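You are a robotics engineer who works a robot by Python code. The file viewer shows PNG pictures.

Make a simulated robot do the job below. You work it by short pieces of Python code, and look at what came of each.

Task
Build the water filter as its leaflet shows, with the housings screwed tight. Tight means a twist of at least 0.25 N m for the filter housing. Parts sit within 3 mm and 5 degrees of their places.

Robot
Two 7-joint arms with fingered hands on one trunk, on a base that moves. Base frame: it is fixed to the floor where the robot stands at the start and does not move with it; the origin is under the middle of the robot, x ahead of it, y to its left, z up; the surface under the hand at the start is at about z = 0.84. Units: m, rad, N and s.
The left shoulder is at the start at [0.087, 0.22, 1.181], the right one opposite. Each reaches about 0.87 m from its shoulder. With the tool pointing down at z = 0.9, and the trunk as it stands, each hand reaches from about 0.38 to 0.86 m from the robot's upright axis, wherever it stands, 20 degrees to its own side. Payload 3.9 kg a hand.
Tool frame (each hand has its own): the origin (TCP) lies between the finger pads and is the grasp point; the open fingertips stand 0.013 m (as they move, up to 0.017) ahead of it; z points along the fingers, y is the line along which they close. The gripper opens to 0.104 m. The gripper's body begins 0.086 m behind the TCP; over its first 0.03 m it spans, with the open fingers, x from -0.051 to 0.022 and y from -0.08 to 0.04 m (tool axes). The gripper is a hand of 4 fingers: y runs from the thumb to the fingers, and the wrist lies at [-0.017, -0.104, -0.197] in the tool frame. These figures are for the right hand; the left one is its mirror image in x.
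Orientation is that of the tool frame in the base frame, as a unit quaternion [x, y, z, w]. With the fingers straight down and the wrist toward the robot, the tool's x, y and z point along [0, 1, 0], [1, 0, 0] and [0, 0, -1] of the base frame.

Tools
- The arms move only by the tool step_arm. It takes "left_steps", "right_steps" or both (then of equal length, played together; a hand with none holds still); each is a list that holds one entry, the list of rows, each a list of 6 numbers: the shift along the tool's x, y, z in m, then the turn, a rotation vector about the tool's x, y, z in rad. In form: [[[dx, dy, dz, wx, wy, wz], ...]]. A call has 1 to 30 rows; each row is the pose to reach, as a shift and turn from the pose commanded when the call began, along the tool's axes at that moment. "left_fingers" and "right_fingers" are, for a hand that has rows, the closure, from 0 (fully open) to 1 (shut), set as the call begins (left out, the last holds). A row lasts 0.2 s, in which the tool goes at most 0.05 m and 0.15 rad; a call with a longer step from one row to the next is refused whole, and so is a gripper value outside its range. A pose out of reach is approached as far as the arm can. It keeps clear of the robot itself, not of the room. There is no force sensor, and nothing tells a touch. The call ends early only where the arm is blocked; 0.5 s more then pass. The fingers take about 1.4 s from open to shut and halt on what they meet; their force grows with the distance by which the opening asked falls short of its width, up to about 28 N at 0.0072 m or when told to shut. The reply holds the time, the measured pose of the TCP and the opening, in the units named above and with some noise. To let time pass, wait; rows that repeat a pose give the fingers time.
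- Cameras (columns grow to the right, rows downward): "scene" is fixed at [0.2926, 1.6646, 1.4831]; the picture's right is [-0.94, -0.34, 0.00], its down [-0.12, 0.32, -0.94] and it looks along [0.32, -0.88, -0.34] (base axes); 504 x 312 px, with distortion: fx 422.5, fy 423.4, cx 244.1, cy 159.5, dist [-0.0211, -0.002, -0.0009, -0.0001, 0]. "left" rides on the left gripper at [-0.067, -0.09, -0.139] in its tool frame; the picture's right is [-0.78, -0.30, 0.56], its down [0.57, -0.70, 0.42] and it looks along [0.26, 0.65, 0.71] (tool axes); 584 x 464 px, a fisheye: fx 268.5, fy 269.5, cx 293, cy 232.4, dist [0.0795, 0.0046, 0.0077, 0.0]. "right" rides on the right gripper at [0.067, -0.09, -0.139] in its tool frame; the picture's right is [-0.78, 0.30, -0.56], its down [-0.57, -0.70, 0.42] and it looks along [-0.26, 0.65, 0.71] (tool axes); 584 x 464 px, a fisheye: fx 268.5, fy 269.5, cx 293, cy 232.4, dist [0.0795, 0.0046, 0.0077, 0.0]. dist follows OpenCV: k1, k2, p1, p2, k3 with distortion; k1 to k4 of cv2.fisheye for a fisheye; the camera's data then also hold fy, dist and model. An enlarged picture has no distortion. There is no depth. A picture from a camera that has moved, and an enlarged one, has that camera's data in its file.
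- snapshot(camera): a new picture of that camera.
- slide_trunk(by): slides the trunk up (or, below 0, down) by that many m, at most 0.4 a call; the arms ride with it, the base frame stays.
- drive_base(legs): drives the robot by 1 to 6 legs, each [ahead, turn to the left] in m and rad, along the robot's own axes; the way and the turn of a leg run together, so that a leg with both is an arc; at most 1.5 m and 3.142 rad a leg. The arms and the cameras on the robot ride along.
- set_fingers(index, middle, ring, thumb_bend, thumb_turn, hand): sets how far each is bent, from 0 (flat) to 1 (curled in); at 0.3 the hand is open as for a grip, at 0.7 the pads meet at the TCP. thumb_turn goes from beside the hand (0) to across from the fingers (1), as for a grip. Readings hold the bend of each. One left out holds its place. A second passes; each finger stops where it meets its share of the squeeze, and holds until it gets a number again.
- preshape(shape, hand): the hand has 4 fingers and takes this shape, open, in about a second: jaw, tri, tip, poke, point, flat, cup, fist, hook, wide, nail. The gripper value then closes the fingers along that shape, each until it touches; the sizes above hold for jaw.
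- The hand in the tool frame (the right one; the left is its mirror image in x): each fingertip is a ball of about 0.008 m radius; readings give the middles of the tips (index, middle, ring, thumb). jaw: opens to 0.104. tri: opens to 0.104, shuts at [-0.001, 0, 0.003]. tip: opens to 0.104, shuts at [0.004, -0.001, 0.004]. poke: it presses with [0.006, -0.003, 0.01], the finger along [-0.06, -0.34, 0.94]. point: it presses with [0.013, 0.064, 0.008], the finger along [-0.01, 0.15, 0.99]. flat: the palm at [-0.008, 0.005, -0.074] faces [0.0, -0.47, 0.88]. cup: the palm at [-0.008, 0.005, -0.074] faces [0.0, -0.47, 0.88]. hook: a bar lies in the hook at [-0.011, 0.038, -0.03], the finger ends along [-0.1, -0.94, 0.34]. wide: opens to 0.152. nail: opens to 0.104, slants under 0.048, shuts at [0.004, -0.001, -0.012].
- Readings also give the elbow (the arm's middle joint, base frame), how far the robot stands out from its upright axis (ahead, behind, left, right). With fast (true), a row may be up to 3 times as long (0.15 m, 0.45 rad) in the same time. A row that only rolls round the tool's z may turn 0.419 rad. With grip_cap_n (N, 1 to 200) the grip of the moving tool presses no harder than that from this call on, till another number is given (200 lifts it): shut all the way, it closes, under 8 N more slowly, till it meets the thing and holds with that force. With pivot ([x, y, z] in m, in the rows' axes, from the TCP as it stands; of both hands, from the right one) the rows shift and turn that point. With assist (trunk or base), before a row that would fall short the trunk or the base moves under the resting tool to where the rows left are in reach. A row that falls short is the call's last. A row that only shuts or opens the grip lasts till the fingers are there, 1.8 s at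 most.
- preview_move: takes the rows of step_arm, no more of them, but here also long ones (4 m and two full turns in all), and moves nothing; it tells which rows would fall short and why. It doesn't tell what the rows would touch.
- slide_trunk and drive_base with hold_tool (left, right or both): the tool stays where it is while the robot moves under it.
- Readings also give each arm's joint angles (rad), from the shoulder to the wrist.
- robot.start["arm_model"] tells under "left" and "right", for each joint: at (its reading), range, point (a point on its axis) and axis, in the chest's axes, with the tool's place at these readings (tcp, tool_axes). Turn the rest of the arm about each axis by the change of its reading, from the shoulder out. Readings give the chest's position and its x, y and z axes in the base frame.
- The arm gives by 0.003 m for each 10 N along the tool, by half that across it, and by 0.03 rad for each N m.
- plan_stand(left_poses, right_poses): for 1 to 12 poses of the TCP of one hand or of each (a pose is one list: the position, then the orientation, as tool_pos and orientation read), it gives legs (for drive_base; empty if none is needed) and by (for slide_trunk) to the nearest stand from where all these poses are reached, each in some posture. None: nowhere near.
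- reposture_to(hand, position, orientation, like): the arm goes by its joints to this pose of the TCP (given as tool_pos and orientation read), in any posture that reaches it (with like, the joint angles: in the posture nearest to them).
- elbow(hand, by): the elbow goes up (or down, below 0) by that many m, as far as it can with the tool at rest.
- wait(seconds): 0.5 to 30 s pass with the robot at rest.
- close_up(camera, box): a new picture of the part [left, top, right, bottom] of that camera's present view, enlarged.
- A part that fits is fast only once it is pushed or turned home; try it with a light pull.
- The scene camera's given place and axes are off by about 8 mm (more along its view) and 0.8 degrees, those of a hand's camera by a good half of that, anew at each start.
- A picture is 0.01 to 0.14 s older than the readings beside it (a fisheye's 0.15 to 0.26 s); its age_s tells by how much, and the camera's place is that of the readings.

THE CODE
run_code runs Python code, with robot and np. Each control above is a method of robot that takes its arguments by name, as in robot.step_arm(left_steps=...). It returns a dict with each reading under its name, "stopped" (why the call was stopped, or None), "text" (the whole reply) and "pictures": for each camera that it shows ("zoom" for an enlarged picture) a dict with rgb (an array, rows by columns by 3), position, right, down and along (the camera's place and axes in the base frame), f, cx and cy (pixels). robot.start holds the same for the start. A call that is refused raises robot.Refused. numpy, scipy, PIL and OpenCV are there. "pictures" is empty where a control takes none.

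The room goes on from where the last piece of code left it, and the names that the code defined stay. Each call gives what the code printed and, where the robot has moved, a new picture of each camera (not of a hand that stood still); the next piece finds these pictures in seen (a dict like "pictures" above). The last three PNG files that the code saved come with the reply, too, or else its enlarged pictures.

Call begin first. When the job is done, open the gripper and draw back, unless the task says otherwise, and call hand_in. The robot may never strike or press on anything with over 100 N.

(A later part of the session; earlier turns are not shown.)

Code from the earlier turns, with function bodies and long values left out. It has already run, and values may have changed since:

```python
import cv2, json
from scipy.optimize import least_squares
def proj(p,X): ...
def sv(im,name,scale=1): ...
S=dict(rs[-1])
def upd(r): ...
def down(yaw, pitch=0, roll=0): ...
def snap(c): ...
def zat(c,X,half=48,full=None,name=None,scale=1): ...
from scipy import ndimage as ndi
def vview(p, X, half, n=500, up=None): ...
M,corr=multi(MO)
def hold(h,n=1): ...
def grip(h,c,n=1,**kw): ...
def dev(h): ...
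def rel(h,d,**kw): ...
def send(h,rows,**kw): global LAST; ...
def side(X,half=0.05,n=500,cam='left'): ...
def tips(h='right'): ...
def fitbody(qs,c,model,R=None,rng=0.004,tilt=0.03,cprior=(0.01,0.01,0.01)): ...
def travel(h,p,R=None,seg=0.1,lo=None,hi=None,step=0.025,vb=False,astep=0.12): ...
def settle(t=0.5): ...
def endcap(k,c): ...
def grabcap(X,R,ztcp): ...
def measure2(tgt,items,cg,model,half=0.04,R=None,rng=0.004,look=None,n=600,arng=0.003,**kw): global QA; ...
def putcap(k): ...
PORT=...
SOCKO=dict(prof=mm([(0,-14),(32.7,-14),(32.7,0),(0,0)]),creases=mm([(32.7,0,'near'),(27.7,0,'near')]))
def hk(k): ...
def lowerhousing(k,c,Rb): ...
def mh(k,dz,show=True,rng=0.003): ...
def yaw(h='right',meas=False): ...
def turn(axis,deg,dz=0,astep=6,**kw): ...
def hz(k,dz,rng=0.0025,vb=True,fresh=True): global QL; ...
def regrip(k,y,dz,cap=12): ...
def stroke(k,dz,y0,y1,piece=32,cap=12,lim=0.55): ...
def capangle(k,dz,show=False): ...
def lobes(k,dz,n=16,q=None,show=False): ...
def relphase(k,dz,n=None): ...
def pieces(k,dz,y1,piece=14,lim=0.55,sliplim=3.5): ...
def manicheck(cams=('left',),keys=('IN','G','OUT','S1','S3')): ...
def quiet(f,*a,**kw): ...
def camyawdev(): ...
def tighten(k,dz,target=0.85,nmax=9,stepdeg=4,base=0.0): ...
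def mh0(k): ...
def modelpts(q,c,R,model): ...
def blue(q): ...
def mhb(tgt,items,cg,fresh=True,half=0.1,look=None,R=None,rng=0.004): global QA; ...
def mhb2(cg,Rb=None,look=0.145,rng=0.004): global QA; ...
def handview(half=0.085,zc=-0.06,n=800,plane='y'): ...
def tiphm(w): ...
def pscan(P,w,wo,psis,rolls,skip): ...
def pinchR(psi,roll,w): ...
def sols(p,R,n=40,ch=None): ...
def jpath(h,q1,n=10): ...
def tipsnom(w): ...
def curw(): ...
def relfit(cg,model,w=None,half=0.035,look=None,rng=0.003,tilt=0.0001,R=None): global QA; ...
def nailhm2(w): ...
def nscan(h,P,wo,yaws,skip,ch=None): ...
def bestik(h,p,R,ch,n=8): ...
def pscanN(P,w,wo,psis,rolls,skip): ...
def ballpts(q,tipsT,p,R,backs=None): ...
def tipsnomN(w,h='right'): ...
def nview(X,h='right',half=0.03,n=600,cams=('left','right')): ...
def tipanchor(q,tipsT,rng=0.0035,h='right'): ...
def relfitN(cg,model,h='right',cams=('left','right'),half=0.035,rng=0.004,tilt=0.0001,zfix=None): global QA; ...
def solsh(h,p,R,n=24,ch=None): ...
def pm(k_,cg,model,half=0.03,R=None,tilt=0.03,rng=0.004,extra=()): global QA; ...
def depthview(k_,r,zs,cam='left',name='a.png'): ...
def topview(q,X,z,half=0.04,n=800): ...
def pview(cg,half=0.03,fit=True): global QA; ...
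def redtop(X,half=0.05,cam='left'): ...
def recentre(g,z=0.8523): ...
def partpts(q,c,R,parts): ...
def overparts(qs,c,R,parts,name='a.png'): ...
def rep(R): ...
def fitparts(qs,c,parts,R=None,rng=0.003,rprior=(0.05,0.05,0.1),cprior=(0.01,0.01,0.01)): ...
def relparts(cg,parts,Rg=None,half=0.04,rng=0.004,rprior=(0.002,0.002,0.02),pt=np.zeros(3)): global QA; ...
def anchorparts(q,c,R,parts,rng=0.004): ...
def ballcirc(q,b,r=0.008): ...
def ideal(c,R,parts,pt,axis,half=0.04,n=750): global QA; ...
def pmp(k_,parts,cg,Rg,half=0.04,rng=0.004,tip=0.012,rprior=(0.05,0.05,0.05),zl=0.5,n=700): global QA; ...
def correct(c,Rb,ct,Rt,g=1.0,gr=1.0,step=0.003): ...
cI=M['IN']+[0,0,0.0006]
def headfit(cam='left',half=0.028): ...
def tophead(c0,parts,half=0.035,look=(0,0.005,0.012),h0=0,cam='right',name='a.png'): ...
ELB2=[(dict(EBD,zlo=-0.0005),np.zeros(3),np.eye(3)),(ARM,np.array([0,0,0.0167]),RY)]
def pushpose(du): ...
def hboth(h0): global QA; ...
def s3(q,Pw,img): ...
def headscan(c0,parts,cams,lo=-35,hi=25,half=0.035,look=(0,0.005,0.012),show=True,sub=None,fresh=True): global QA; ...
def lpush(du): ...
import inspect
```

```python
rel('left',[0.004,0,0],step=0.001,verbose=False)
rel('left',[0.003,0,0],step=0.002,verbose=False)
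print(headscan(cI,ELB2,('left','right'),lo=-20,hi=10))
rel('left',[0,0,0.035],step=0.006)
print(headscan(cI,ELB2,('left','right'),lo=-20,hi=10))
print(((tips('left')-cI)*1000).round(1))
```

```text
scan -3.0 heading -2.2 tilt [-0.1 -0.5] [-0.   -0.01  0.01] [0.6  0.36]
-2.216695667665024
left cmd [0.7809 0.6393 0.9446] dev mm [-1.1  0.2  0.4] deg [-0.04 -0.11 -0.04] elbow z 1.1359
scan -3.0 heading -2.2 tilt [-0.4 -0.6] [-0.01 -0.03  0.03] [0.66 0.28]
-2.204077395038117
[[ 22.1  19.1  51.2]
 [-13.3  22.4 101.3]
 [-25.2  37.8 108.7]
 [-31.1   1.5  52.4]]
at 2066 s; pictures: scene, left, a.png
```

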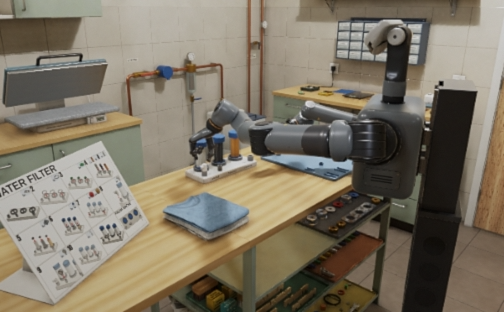

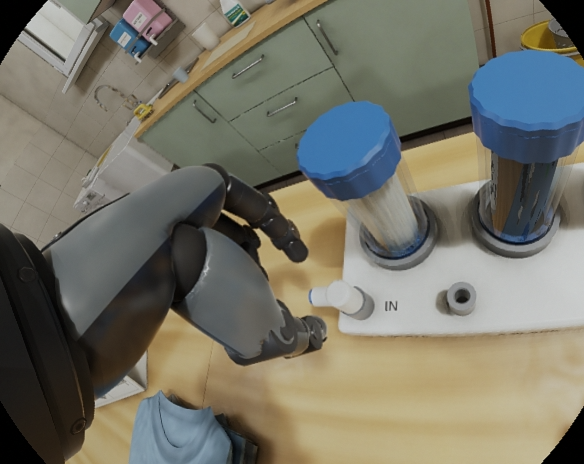

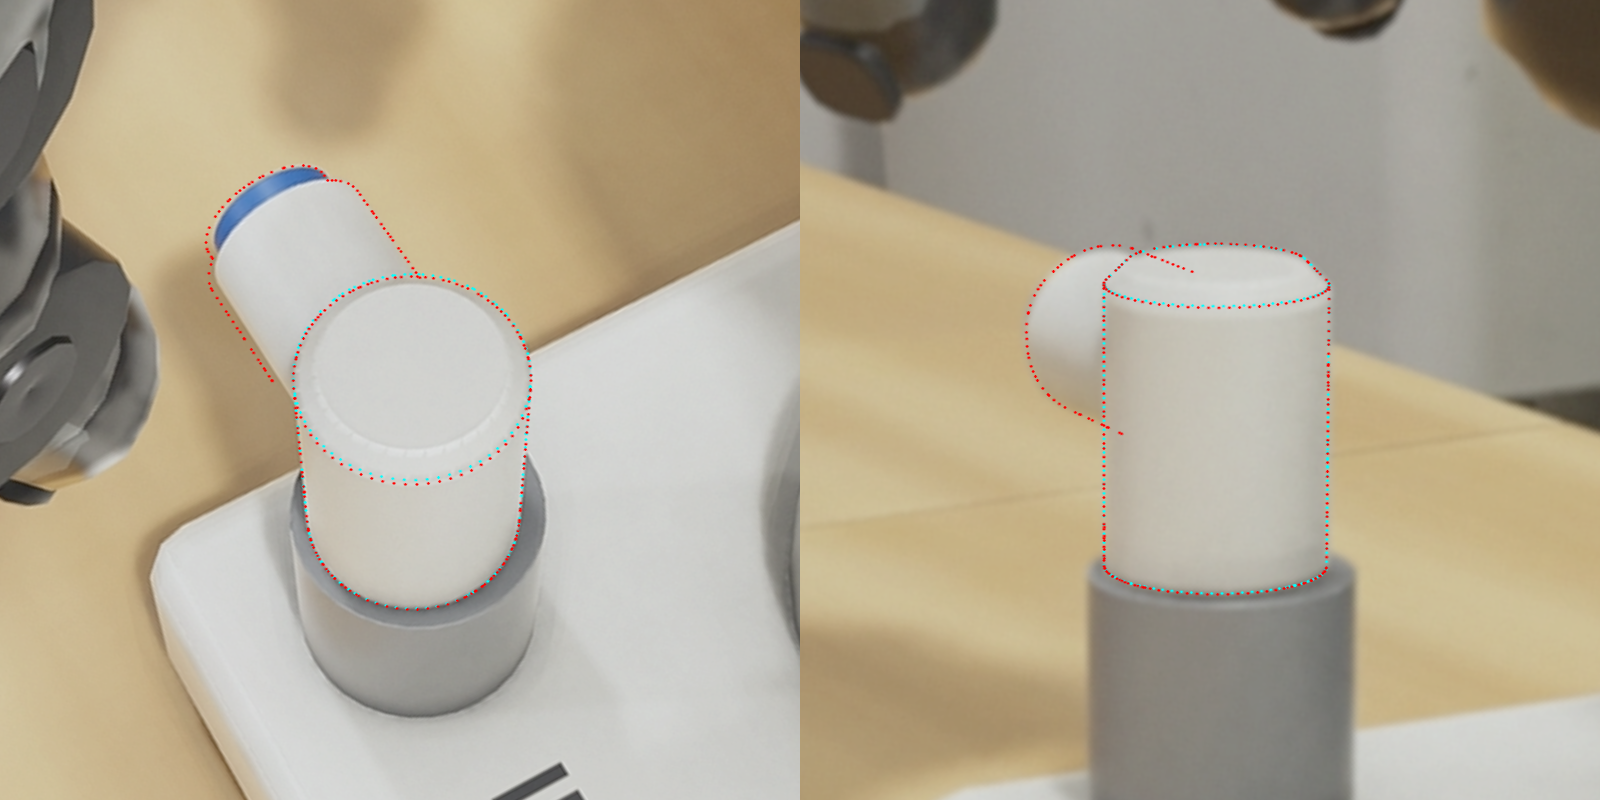

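```python
rel('left',[-0.005,0,0.02],step=0.01)
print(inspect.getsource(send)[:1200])
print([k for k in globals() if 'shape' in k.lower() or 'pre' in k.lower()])
```

```text
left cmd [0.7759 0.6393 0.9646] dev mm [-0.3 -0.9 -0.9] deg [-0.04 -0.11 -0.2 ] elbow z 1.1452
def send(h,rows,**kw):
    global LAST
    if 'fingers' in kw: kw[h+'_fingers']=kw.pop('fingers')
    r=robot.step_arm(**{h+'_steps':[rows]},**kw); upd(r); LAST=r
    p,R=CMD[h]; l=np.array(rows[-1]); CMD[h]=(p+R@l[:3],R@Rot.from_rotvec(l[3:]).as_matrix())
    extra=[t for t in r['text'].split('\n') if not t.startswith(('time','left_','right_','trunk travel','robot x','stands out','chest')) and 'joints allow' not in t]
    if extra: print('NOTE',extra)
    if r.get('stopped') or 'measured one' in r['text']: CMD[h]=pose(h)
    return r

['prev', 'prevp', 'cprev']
at 2067 s; pictures: scene, left
```

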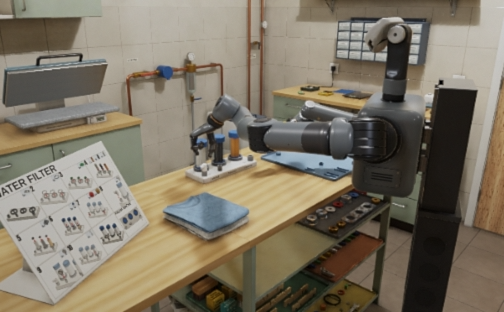

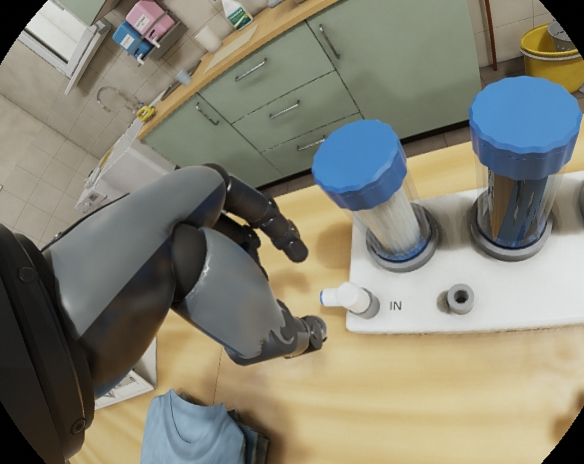

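```python
r=robot.preshape(shape='poke',hand='left'); upd(r)
grip('left',0.0,1,grip_cap_n=200) if False else None
settle()
print(S['left_fingertips'])
print(((tips('left')-cI)*1000).round(1))
print(r['text'])
```

```text
[[-0.0057, -0.0112, -0.0026], [0.0113, -0.0031, -0.045], [0.0299, -0.0072, -0.0542], [-0.0183, 0.0015, -0.0354]]
[[-16.4   5.   78.1]
 [-17.2  23.8 120.5]
 [-29.5  38.4 129.6]
 [  0.7  -0.2 110.9]]
time: 2068.7
left_tool_pos: [0.9664, 0.2759, 0.9641]
left_orientation: [0.68, 0.733, 0.0, 0.001]
left_finger_gap: 0.0
left_shape: poke
left_bend: [0.73, 0.9, 0.92, 1.0, 0.84]
left_fingertips: [[-0.0059, -0.0078, 0.0002], [0.0111, -0.0028, -0.0404], [0.0288, -0.0074, -0.0504], [-0.0184, 0.0015, -0.0344]]
left_joint angles: [1.464, 0.232, -1.262, 0.998, 0.845, -1.29, 1.279]
left_elbow: [0.6335, 0.5544, 1.1452]
right_tool_pos: [0.7741, 0.0763, 0.9601]
right_orientation: [0.33, 0.873, 0.336, 0.127]
right_finger_gap: 0.0461
right_shape: tip
right_bend: [0.53, 0.93, 0.95, 0.52, 1.0]
right_fingertips: [[0.0097, 0.03, 0.0043], [-0.0112, -0.0033, -0.0462], [-0.0297, -0.0062, -0.0538], [-0.0002, -0.0326, 0.0025]]
right_joint angles: [-0.087, 1.066, 0.162, 1.918, 2.175, -0.81, -1.052]
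right_elbow: [0.2977, -0.0869, 1.0256]
trunk travel left (down, up): [-0.617, 0.323]
robot x, y, heading: [0.2479, 0.3984, -0.063]
stands out: [0.771, 0.241, 0.287, 0.551]
chest position: [0.2468, 0.3977, 1.1641]
chest axes: [[0.9981, -0.0615, -0.0002], [0.0615, 0.9981, 0.0003], [0.0002, -0.0003, 1.0]]
at 2069 s; pictures: scene, left
```

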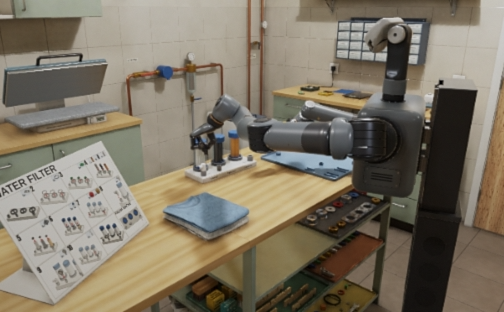

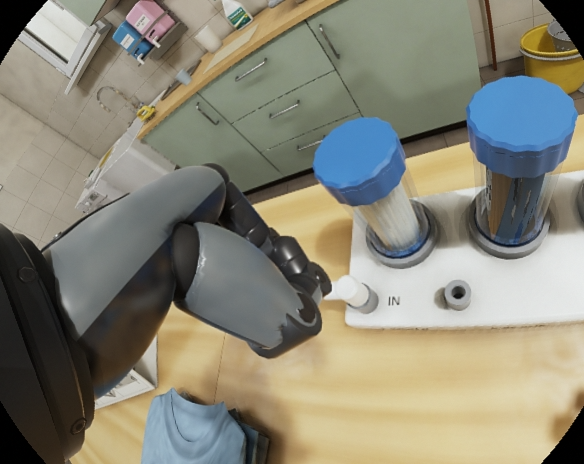

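```python
send('left',hold('left',2),grip_cap_n=200)
r=robot.preshape(shape='poke',hand='left'); upd(r)
for i in range(3):
    settle(); print(S['left_fingertips'],S['left_bend'])
print(((tips('left')-cI)*1000).round(1))
```

```text
[[-0.006, -0.0122, -0.0013], [0.0113, -0.0031, -0.045], [0.0299, -0.0072, -0.0542], [-0.0183, 0.0015, -0.0354]] [0.75, 0.93, 0.95, 1.0, 0.84]
[[-0.006, -0.0122, -0.0013], [0.0113, -0.0031, -0.045], [0.0299, -0.0072, -0.0542], [-0.0174, -0.0002, -0.035]] [0.75, 0.93, 0.95, 1.0, 0.84]
[[-0.006, -0.0122, -0.0013], [0.0113, -0.0031, -0.045], [0.0299, -0.0072, -0.0542], [-0.0174, -0.0002, -0.035]] [0.75, 0.93, 0.95, 1.0, 0.84]
[[-17.2   4.2  76.8]
 [-17.3  23.8 120.5]
 [-29.6  38.3 129.6]
 [ -1.3  -0.3 110.5]]
at 2072 s; pictures: scene
```

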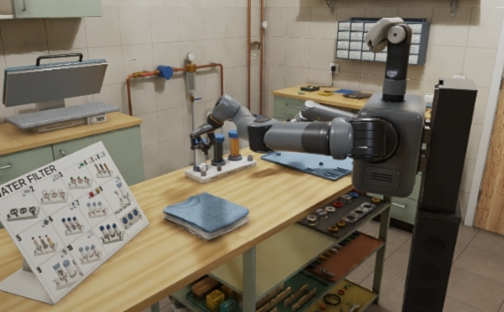

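```python
grip('left',0.0,2)
for i in range(2):
    settle(); print(S['left_fingertips'],S['left_bend'])
print(((tips('left')-cI)*1000).round(1))
q=side(cI+[0,0,0.06],0.06,800,'right'); sv(q['rgb'],'a.png')
```

```text
[[-0.006, -0.0122, -0.0013], [0.0113, -0.0031, -0.045], [0.0299, -0.0072, -0.0542], [-0.0174, -0.0002, -0.035]] [0.75, 0.93, 0.95, 1.0, 0.84]
[[-0.006, -0.0122, -0.0013], [0.0113, -0.0031, -0.045], [0.0299, -0.0072, -0.0542], [-0.0174, -0.0002, -0.035]] [0.75, 0.93, 0.95, 1.0, 0.84]
[[-17.2   4.2  76.8]
 [-17.3  23.8 120.5]
 [-29.6  38.3 129.6]
 [ -1.3  -0.3 110.5]]
at 2074 s; pictures: scene, a.png
```

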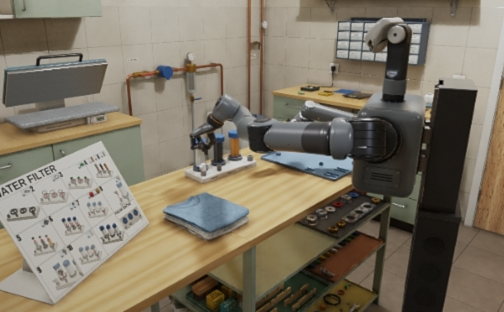

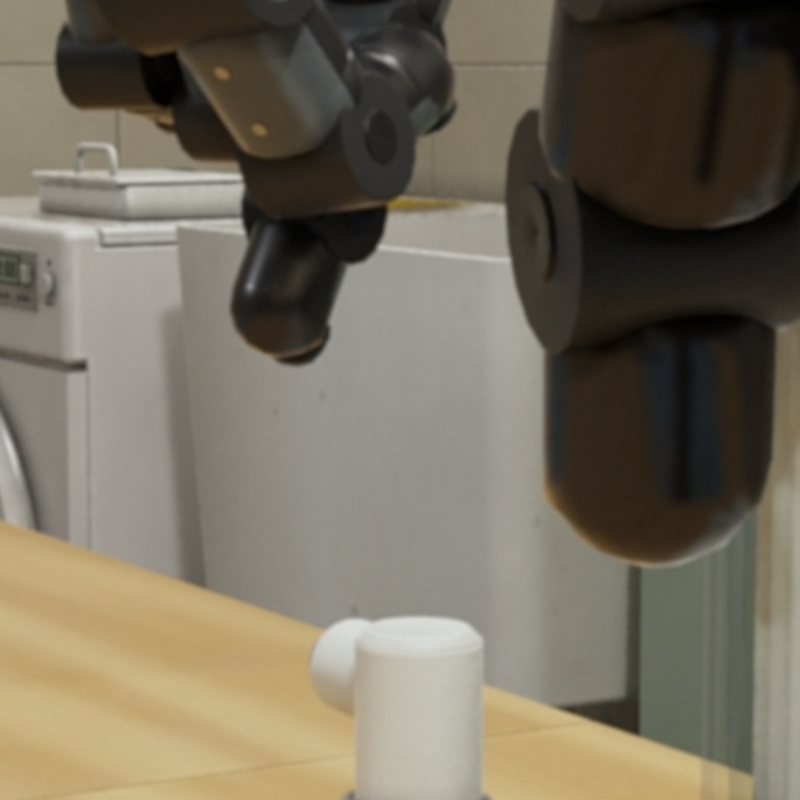

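```python
t=tips('left')[0]; tgt=cI+np.array([-0.002,-0.001,0.027+0.009+0.005])
d=tgt-t
rel('left',[d[0],d[1],0],step=0.008)
rel('left',[0,0,d[2]+0.006],step=0.008)
settle(); d=tgt-tips('left')[0]; rel('left',d,step=0.003); settle()
print(((tips('left')-cI)*1000).round(1))
a=side(cI+[0,0,0.025],0.035,800,'right'); b=side(cI+[0,0,0.025],0.035,800,'left'); sv(np.hstack([b['rgb'],a['rgb']]),'a.png')
```

```text
left cmd [0.7911 0.6341 0.9646] dev mm [-0.5 -0.6 -0.8] deg [-0.04 -0.11 -0.2 ] elbow z 1.1499
left cmd [0.7911 0.6341 0.9348] dev mm [-1.5 -0.   0.1] deg [-0.04 -0.11 -0.2 ] elbow z 1.1336
left cmd [0.7923 0.6343 0.9291] dev mm [-0.1  0.1  1.6] deg [-0.04 -0.11 -0.2 ] elbow z 1.1367
[[ -0.7  -1.1  42.4]
 [ -0.8  18.5  86.1]
 [-13.1  33.1  95.2]
 [ 15.1  -5.5  76.1]]
at 2079 s; pictures: scene, left, a.png
```

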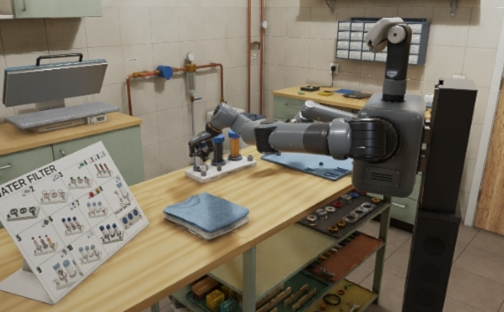

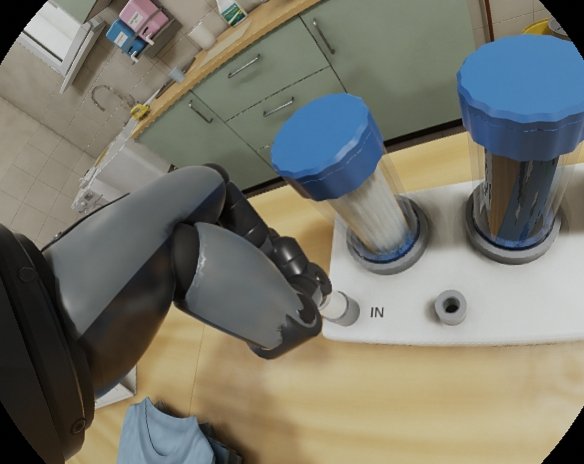

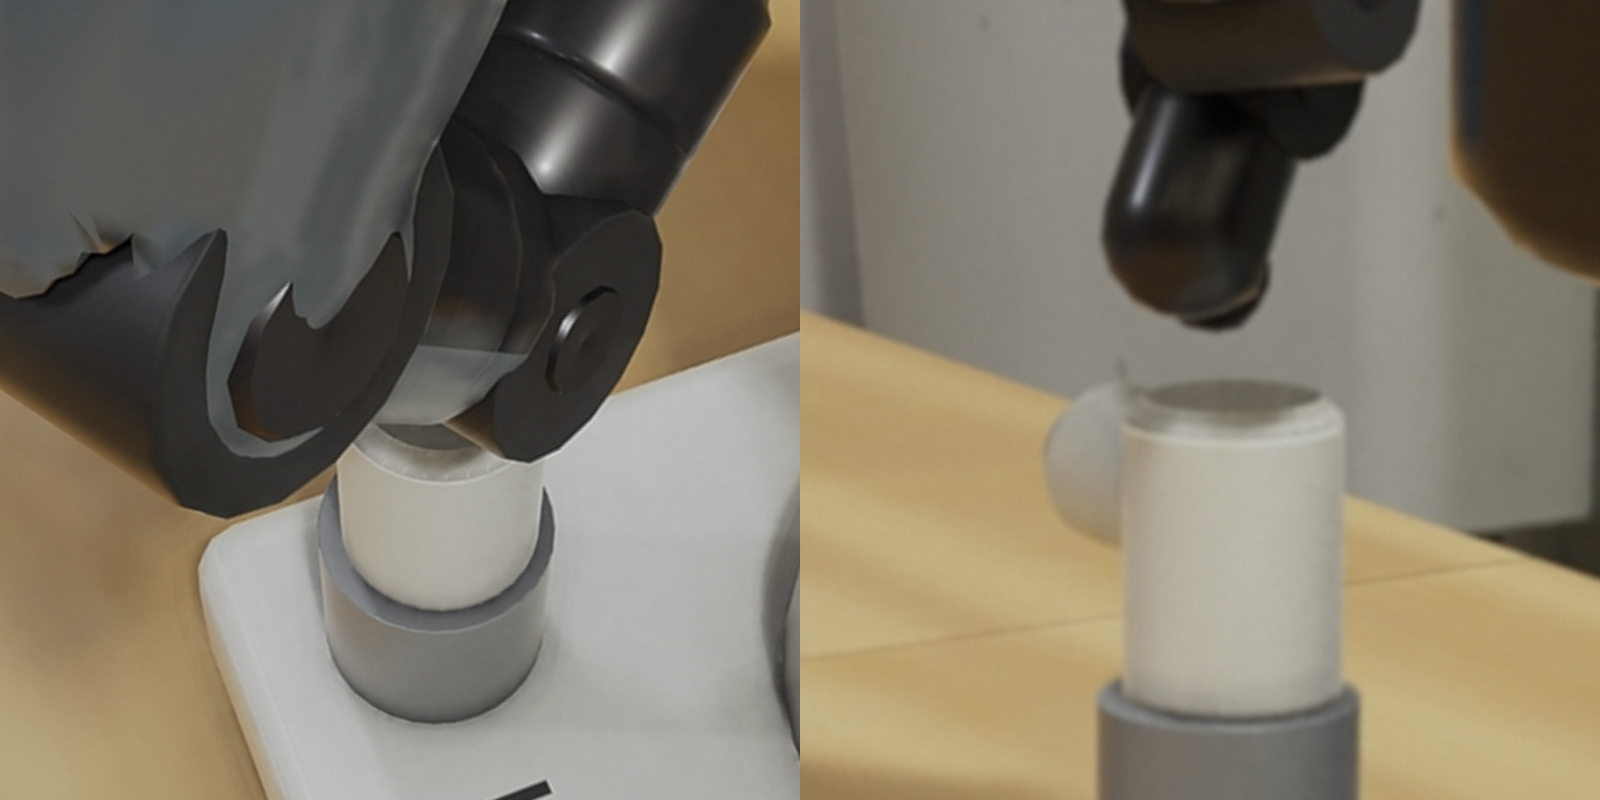

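```python
ims=[]
def crop():
    a=side(cI+[0,0,0.015],0.028,500,'right'); return a['rgb']
ims.append(crop())
rel('left',[0.0008,0,-0.005],step=0.002,verbose=False); settle()
print(dev('left')[0].round(1),((tips('left')[0]-cI)*1000).round(1),S['left_fingertips'][0])
for i in range(5):
    rel('left',[0,0,-0.002],step=0.001,verbose=False); settle()
    e=dev('left')[0]
    print(e.round(1),((tips('left')[0]-cI)*1000).round(1),S['left_fingertips'][0])
    if i in(1,): ims.append(crop())
    if e[2]>5.5: break
ims.append(crop())
sv(np.hstack(ims),'a.png')
```

```text
[ 1.  -1.4  1.2] [ 1.3 -2.6 37. ] [-0.006, -0.0122, -0.0013]
[0.1 0.7 2.3] [ 1.2  0.4 36.6] [-0.0056, -0.011, -0.0018]
left cmd [0.7931 0.6343 0.9201] dev mm [-1.1 -0.6  5.5] deg [-0.08 -0.22 -0.2 ] elbow z 1.1311
[-1.7 -0.3  6.1] [ 1.1  0.6 37.5] [-0.0053, -0.009, -0.0009]
at 2083 s; pictures: scene, left, a.png
```

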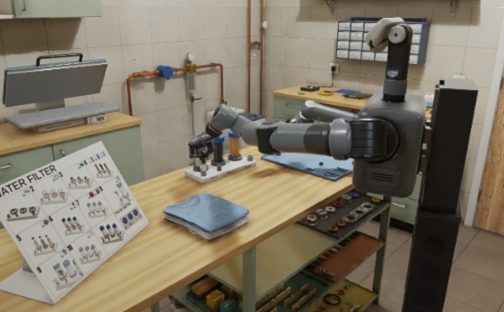

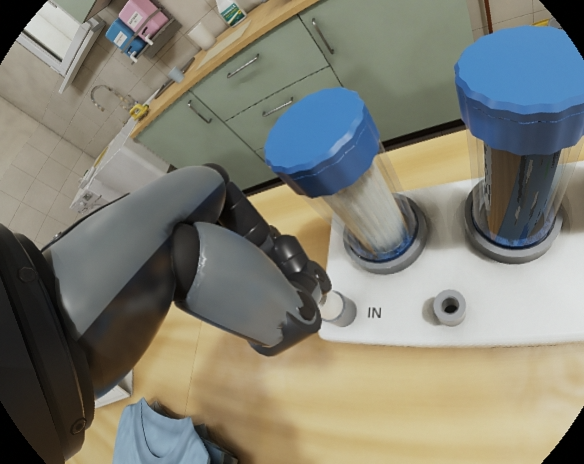

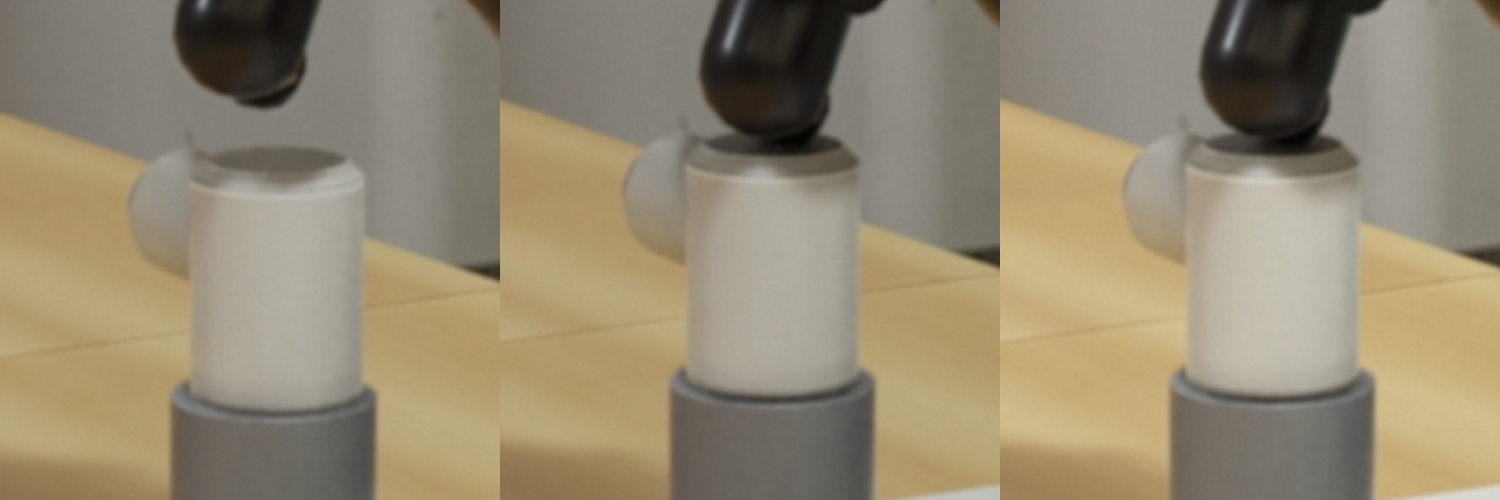

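```python
rel('left',[0,0,-0.002],step=0.001,verbose=False); settle()
print(dev('left')[0].round(1),((tips('left')[0]-cI)*1000).round(1),S['left_fingertips'][0])
ims=[crop()]
rel('left',[0,0,0.012],step=0.002,verbose=False); settle()
ims.append(crop())
rel('left',[-0.01,0.005,0.03],step=0.008); settle()
ims.append(crop())
sv(np.hstack(ims),'b.png')
r=robot.preshape(shape='tip',hand='left'); upd(r)
print(headscan(cI,ELB2,('left','right'),lo=-20,hi=10))
```

```text
left cmd [0.7931 0.6343 0.9181] dev mm [-0.6 -0.7  8.6] deg [-0.11 -0.32 -0.2 ] elbow z 1.1319
[-0.4 -0.6  8.5] [ 4.9  1.1 37.6] [-0.0058, -0.0064, -0.0006]
left cmd [0.7831 0.6393 0.9601] dev mm [0.1 1.8 1.7] deg [-0.04 -0.11 -0.04] elbow z 1.1427
scan -1.0 heading -1.2 tilt [-0.2 -0.6] [ 0.03  0.05 -0.02] [0.67 0.34]
-1.2471133279497353
at 2090 s; pictures: scene, left, b.png, a.png
```

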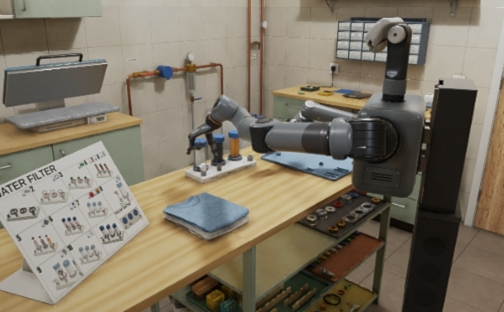

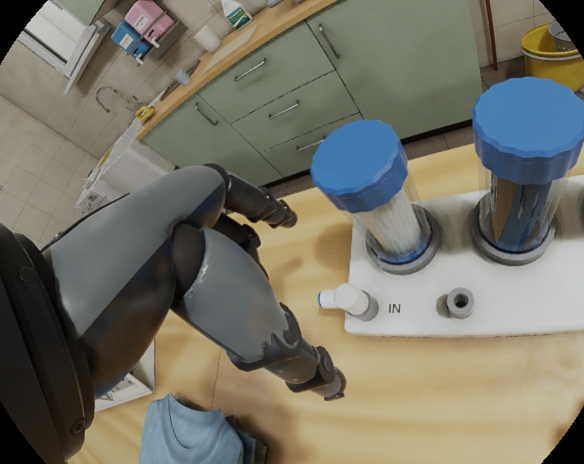

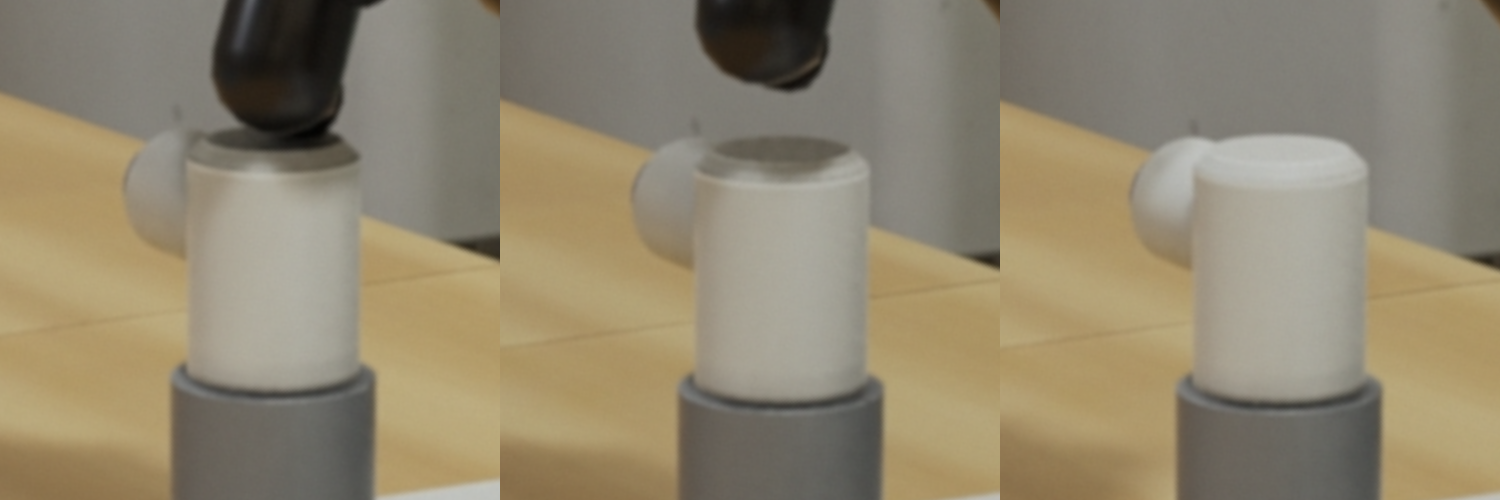

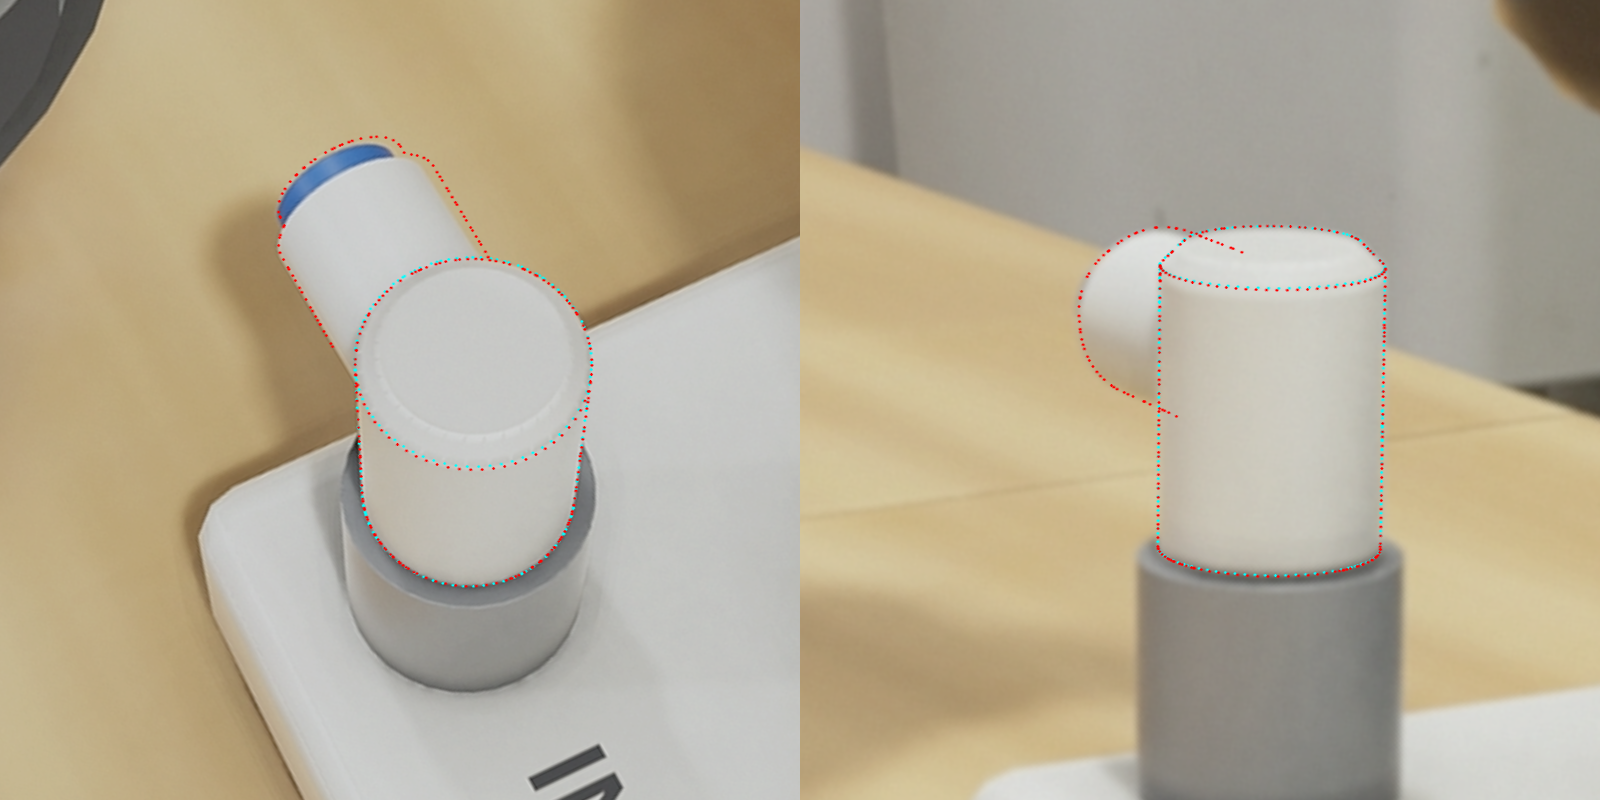

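```python
manicheck(('left','right'),('IN','G','S1','S2'))
ims=[]
for c_ in ('left','right'):
    q=side(np.array([0.80,0.56,0.88]),0.10,900,c_)
    im=q['rgb'].copy()
    for k_,r_ in (('IN',0.0116),('G',0.0096),('S1',0.033),('S2',0.033)):
        th=np.linspace(0,2*np.pi,50); P=M[k_]+r_*np.c_[np.cos(th),np.sin(th),0*th]
        for x,y in proj(q,P): cv2.circle(im,(int(x),int(y)),1,(255,0,0),-1)
    ims.append(im)
sv(np.hstack(ims),'a.png')
```

```text
left [('IN', [3.7, -1.2], 0.32), ('G', [0.2, -3.1], 0.69), ('S1', [2.6, -2.6], 0.36), ('S2', [0.0, -2.2], 0.48)]
right [('IN', [3.5, 0.0], 0.42), ('G', [2.6, 0.3], 0.49), ('S1', [3.3, 0.6], 0.44), ('S2', [2.4, 0.8], 0.15)]
at 2091 s; pictures: scene, a.png
```

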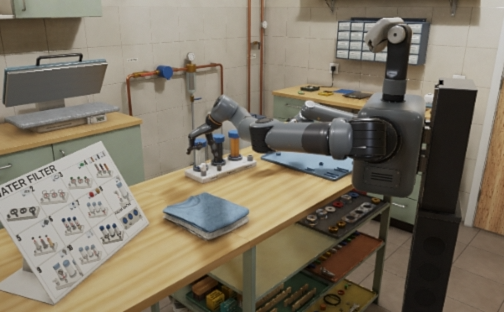

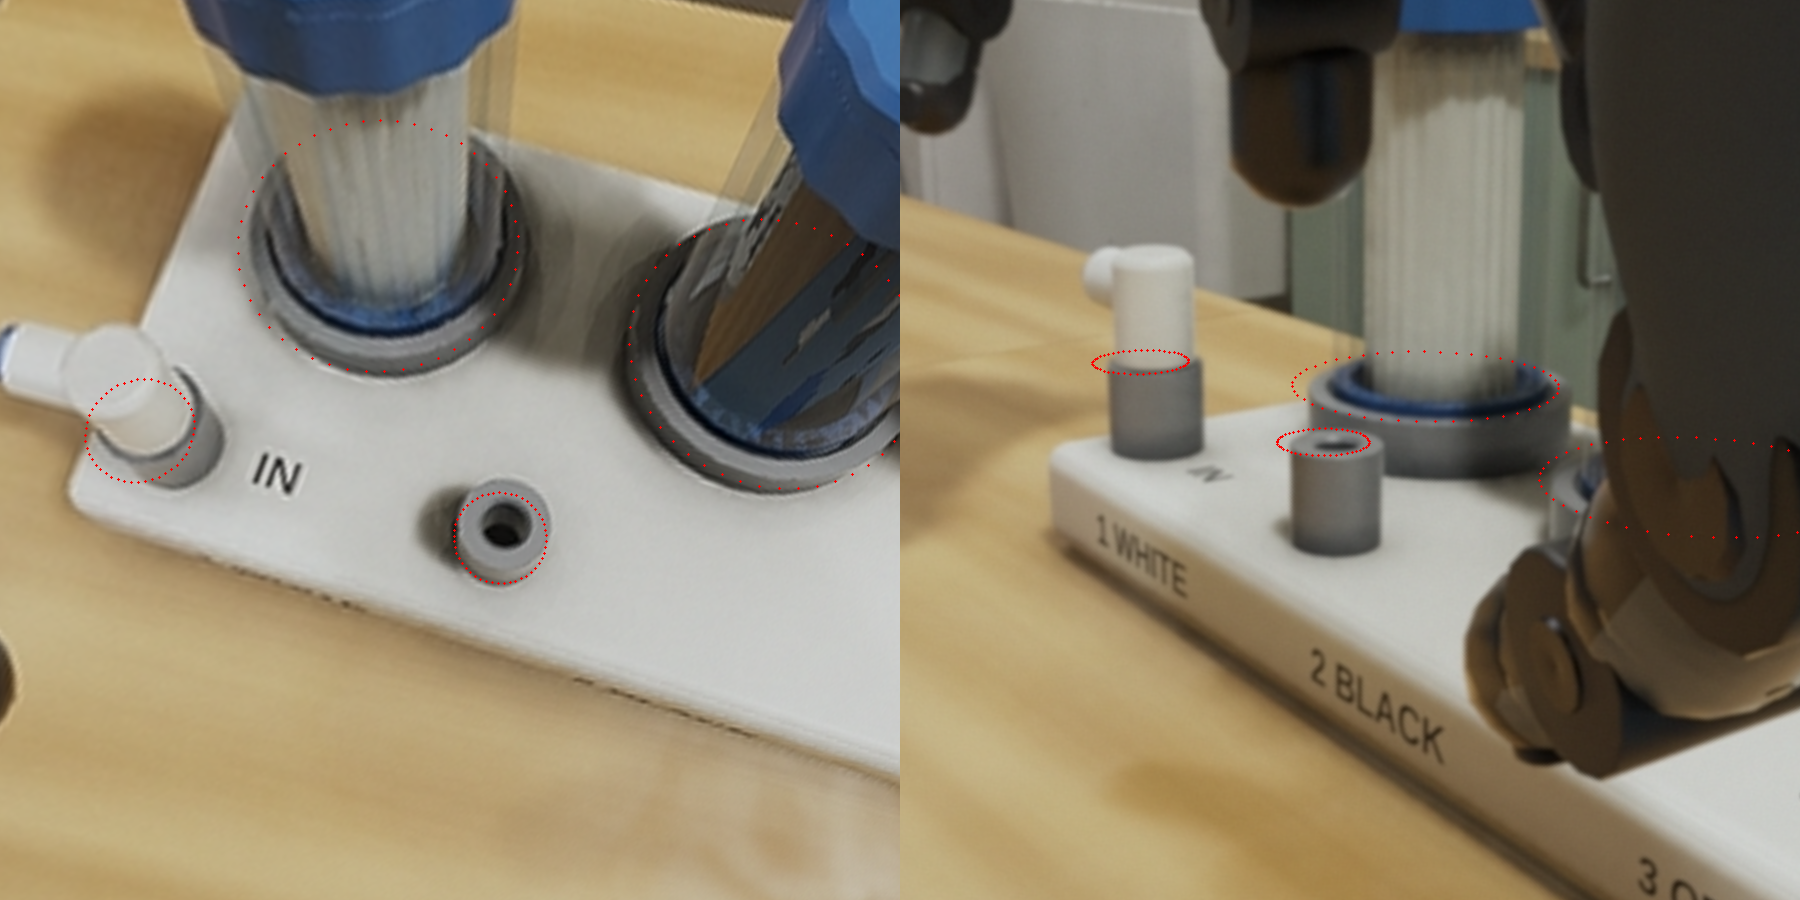

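```python
s0=robot.start['pictures']['scene']['rgb'].astype(np.float32)
s1=np.mean([robot.snapshot(camera='scene')['pictures']['scene']['rgb'].astype(np.float32) for i in range(4)],0)
box=(180,150,265,190)
def cr(s): 
    a=s[box[1]:box[3],box[0]:box[2]]; return cv2.resize(a,None,fx=12,fy=12,interpolation=cv2.INTER_CUBIC).clip(0,255).astype(np.uint8)
sv(np.vstack([cr(s0),cr(s1)]),'a.png')
def ecc(b):
    A=cv2.cvtColor(s0,cv2.COLOR_RGB2GRAY); B=cv2.cvtColor(s1,cv2.COLOR_RGB2GRAY)
    ys,xs=np.mgrid[b[1]:b[3],b[0]:b[2]]
    def f(x):
        bb=ndi.map_coordinates(B,[ys+x[1],xs+x[0]],order=3); return (bb*x[2]+x[3]-A[ys,xs]).ravel()
    return least_squares(f,[0,0,1,0],loss='soft_l1',f_scale=5).x.round(2)
print('manifold IN corner',ecc((184,171,215,186)),'far end',ecc((240,158,258,172)),'shirt',ecc((160,195,250,240)),'leaflet',ecc((20,170,120,270)))
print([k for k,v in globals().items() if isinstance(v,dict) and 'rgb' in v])
```

```text
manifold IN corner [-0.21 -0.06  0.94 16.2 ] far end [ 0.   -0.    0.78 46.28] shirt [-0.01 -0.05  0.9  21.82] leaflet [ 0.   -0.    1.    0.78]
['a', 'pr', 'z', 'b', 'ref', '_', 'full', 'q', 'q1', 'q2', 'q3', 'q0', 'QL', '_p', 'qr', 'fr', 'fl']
at 2091 s; pictures: a.png
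```

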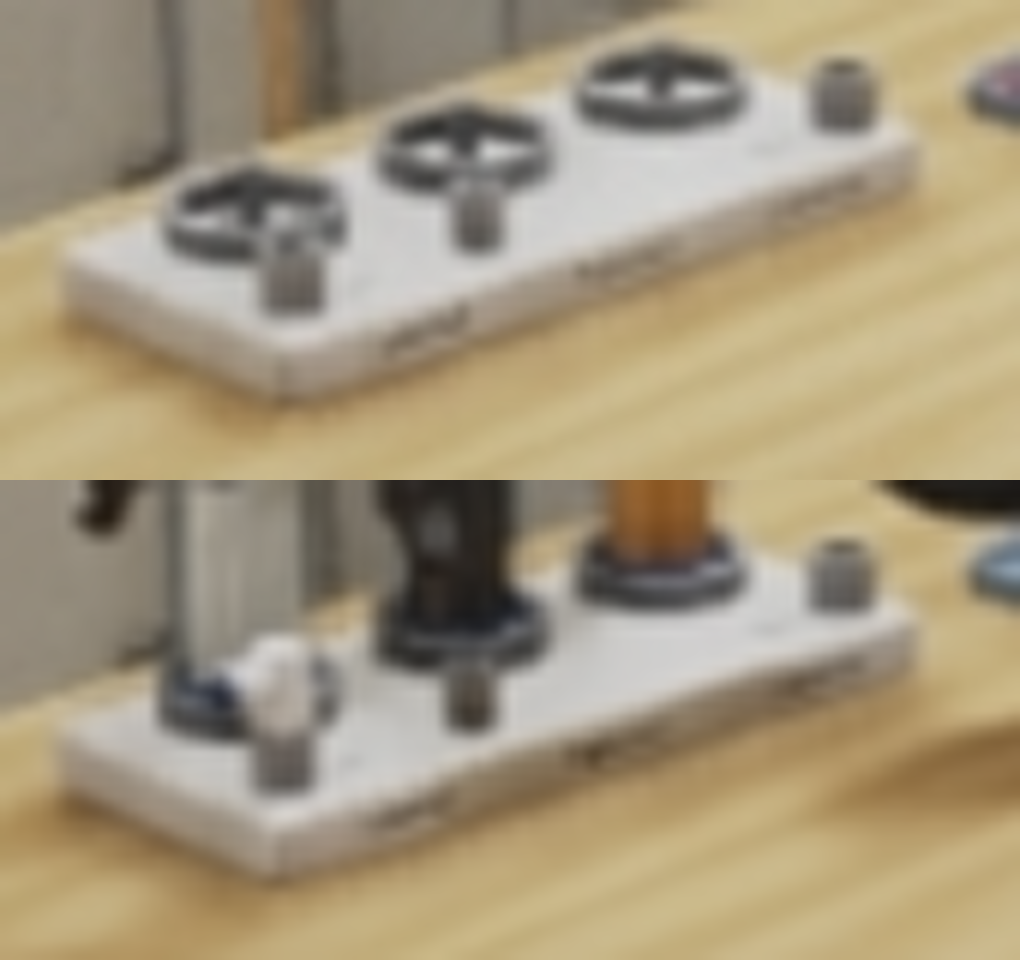

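```python
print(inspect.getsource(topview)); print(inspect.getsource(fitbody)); print(PORT['G'],SOCKO); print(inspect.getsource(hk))
grip('left',0.6,1)
rel('left',[-0.01,0,0.065],step=0.012)
settle()
q=snap('left'); z=zat('left',np.array([0.80,0.50,0.87]),170,q)
tv=topview(z,np.array([0.80,0.50]),0.8673,0.18,1000)
print(type(tv))
```

```text
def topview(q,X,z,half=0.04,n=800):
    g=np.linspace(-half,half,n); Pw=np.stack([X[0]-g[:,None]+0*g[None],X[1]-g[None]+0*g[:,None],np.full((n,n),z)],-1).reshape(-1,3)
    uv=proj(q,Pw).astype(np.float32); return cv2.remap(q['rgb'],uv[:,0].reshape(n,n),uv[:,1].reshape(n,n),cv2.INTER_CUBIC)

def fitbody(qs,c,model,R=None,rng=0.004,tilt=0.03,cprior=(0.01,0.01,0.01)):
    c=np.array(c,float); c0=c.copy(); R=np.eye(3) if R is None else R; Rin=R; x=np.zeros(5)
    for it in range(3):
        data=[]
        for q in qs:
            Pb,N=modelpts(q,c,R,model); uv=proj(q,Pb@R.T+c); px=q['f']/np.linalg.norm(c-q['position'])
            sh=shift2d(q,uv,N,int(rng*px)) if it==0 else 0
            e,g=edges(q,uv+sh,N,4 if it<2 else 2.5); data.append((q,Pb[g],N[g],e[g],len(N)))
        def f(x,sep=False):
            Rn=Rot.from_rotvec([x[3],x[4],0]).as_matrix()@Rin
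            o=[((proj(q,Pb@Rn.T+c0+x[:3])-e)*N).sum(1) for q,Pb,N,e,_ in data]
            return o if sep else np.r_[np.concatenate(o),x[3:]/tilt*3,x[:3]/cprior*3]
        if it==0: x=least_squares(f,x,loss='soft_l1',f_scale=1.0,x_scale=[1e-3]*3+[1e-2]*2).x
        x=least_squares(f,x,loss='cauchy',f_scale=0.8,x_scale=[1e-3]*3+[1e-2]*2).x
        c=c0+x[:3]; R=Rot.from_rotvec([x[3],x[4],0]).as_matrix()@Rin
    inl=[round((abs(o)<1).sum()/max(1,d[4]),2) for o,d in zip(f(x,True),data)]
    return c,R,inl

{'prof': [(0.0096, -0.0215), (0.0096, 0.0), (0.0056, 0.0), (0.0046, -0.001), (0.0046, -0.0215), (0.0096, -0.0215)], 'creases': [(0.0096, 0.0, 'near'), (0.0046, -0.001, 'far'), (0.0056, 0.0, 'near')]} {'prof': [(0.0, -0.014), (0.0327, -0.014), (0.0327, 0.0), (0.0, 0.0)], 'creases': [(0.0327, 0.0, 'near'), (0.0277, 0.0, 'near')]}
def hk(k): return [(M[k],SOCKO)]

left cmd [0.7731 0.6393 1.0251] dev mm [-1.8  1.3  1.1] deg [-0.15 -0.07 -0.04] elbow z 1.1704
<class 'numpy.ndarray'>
at 2095 s; pictures: scene, left, 4918_zoom.png
```

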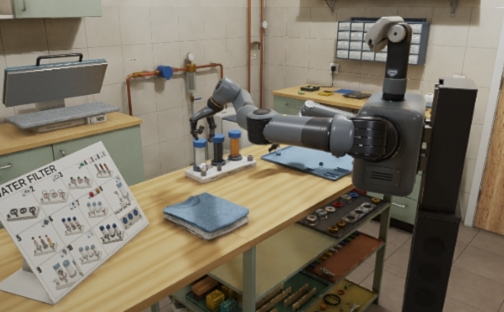

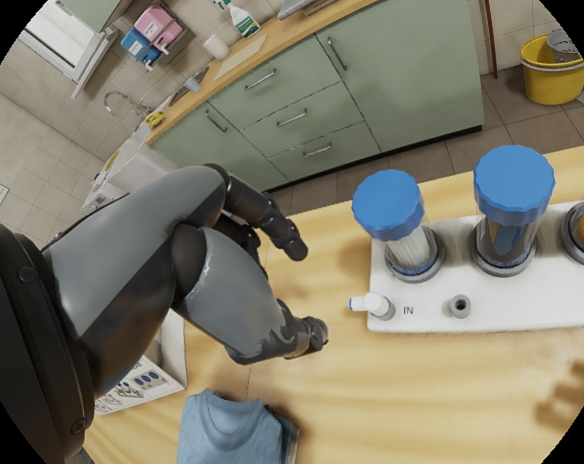

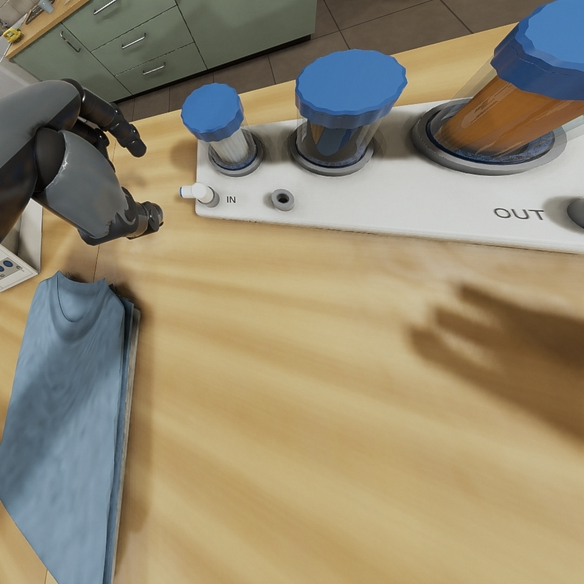

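```python
travel('left',[0.765,0.60,1.04],down(0))
settle()
def portfix(cams=('left',),keys=('IN','G','OUT','S1','S2','S3'),M_=None):
    M_=M if M_ is None else M_; out={}
    for c in cams:
        full=snap(c)
        for k_ in keys:
            z=zat(c,M_[k_],48,full)
            if z is None: continue
            q=vview(z,M_[k_],0.045 if k_[0]=='S' else 0.024,400)
            c_,R_,inl=fitbody([q],M_[k_],PORT[k_] if k_ in PORT else SOCKO,rng=0.006,tilt=0.001,cprior=(0.02,0.02,0.00002))
            out[(c,k_)]=(c_,inl[0],q); print(c,k_,((c_-M_[k_])*1000).round(1),inl)
    return out
PF=portfix()
```

```text
left cmd [0.765 0.6   1.04 ] dev [0.5 0.2 1.6] [-0.13 -0.19  0.09] q [ 1.4  0.2 -0.8  1.1  0.7 -1.4  0.7] elbow z 1.1297 gap 0.0399
left IN [3.8 2.3 0. ] [np.float64(0.39)]
left G [2.7 2.6 0. ] [np.float64(0.61)]
left OUT [-0.1  3.6  0. ] [np.float64(0.55)]
left S1 [ 3.4  1.5 -0. ] [np.float64(0.54)]
left S2 [1.7 1.8 0. ] [np.float64(0.53)]
left S3 [0.1 2.5 0. ] [np.float64(0.56)]
at 2098 s; pictures: scene, left, 4928_zoom.png, 4929_zoom.png, 4930_zoom.png
```

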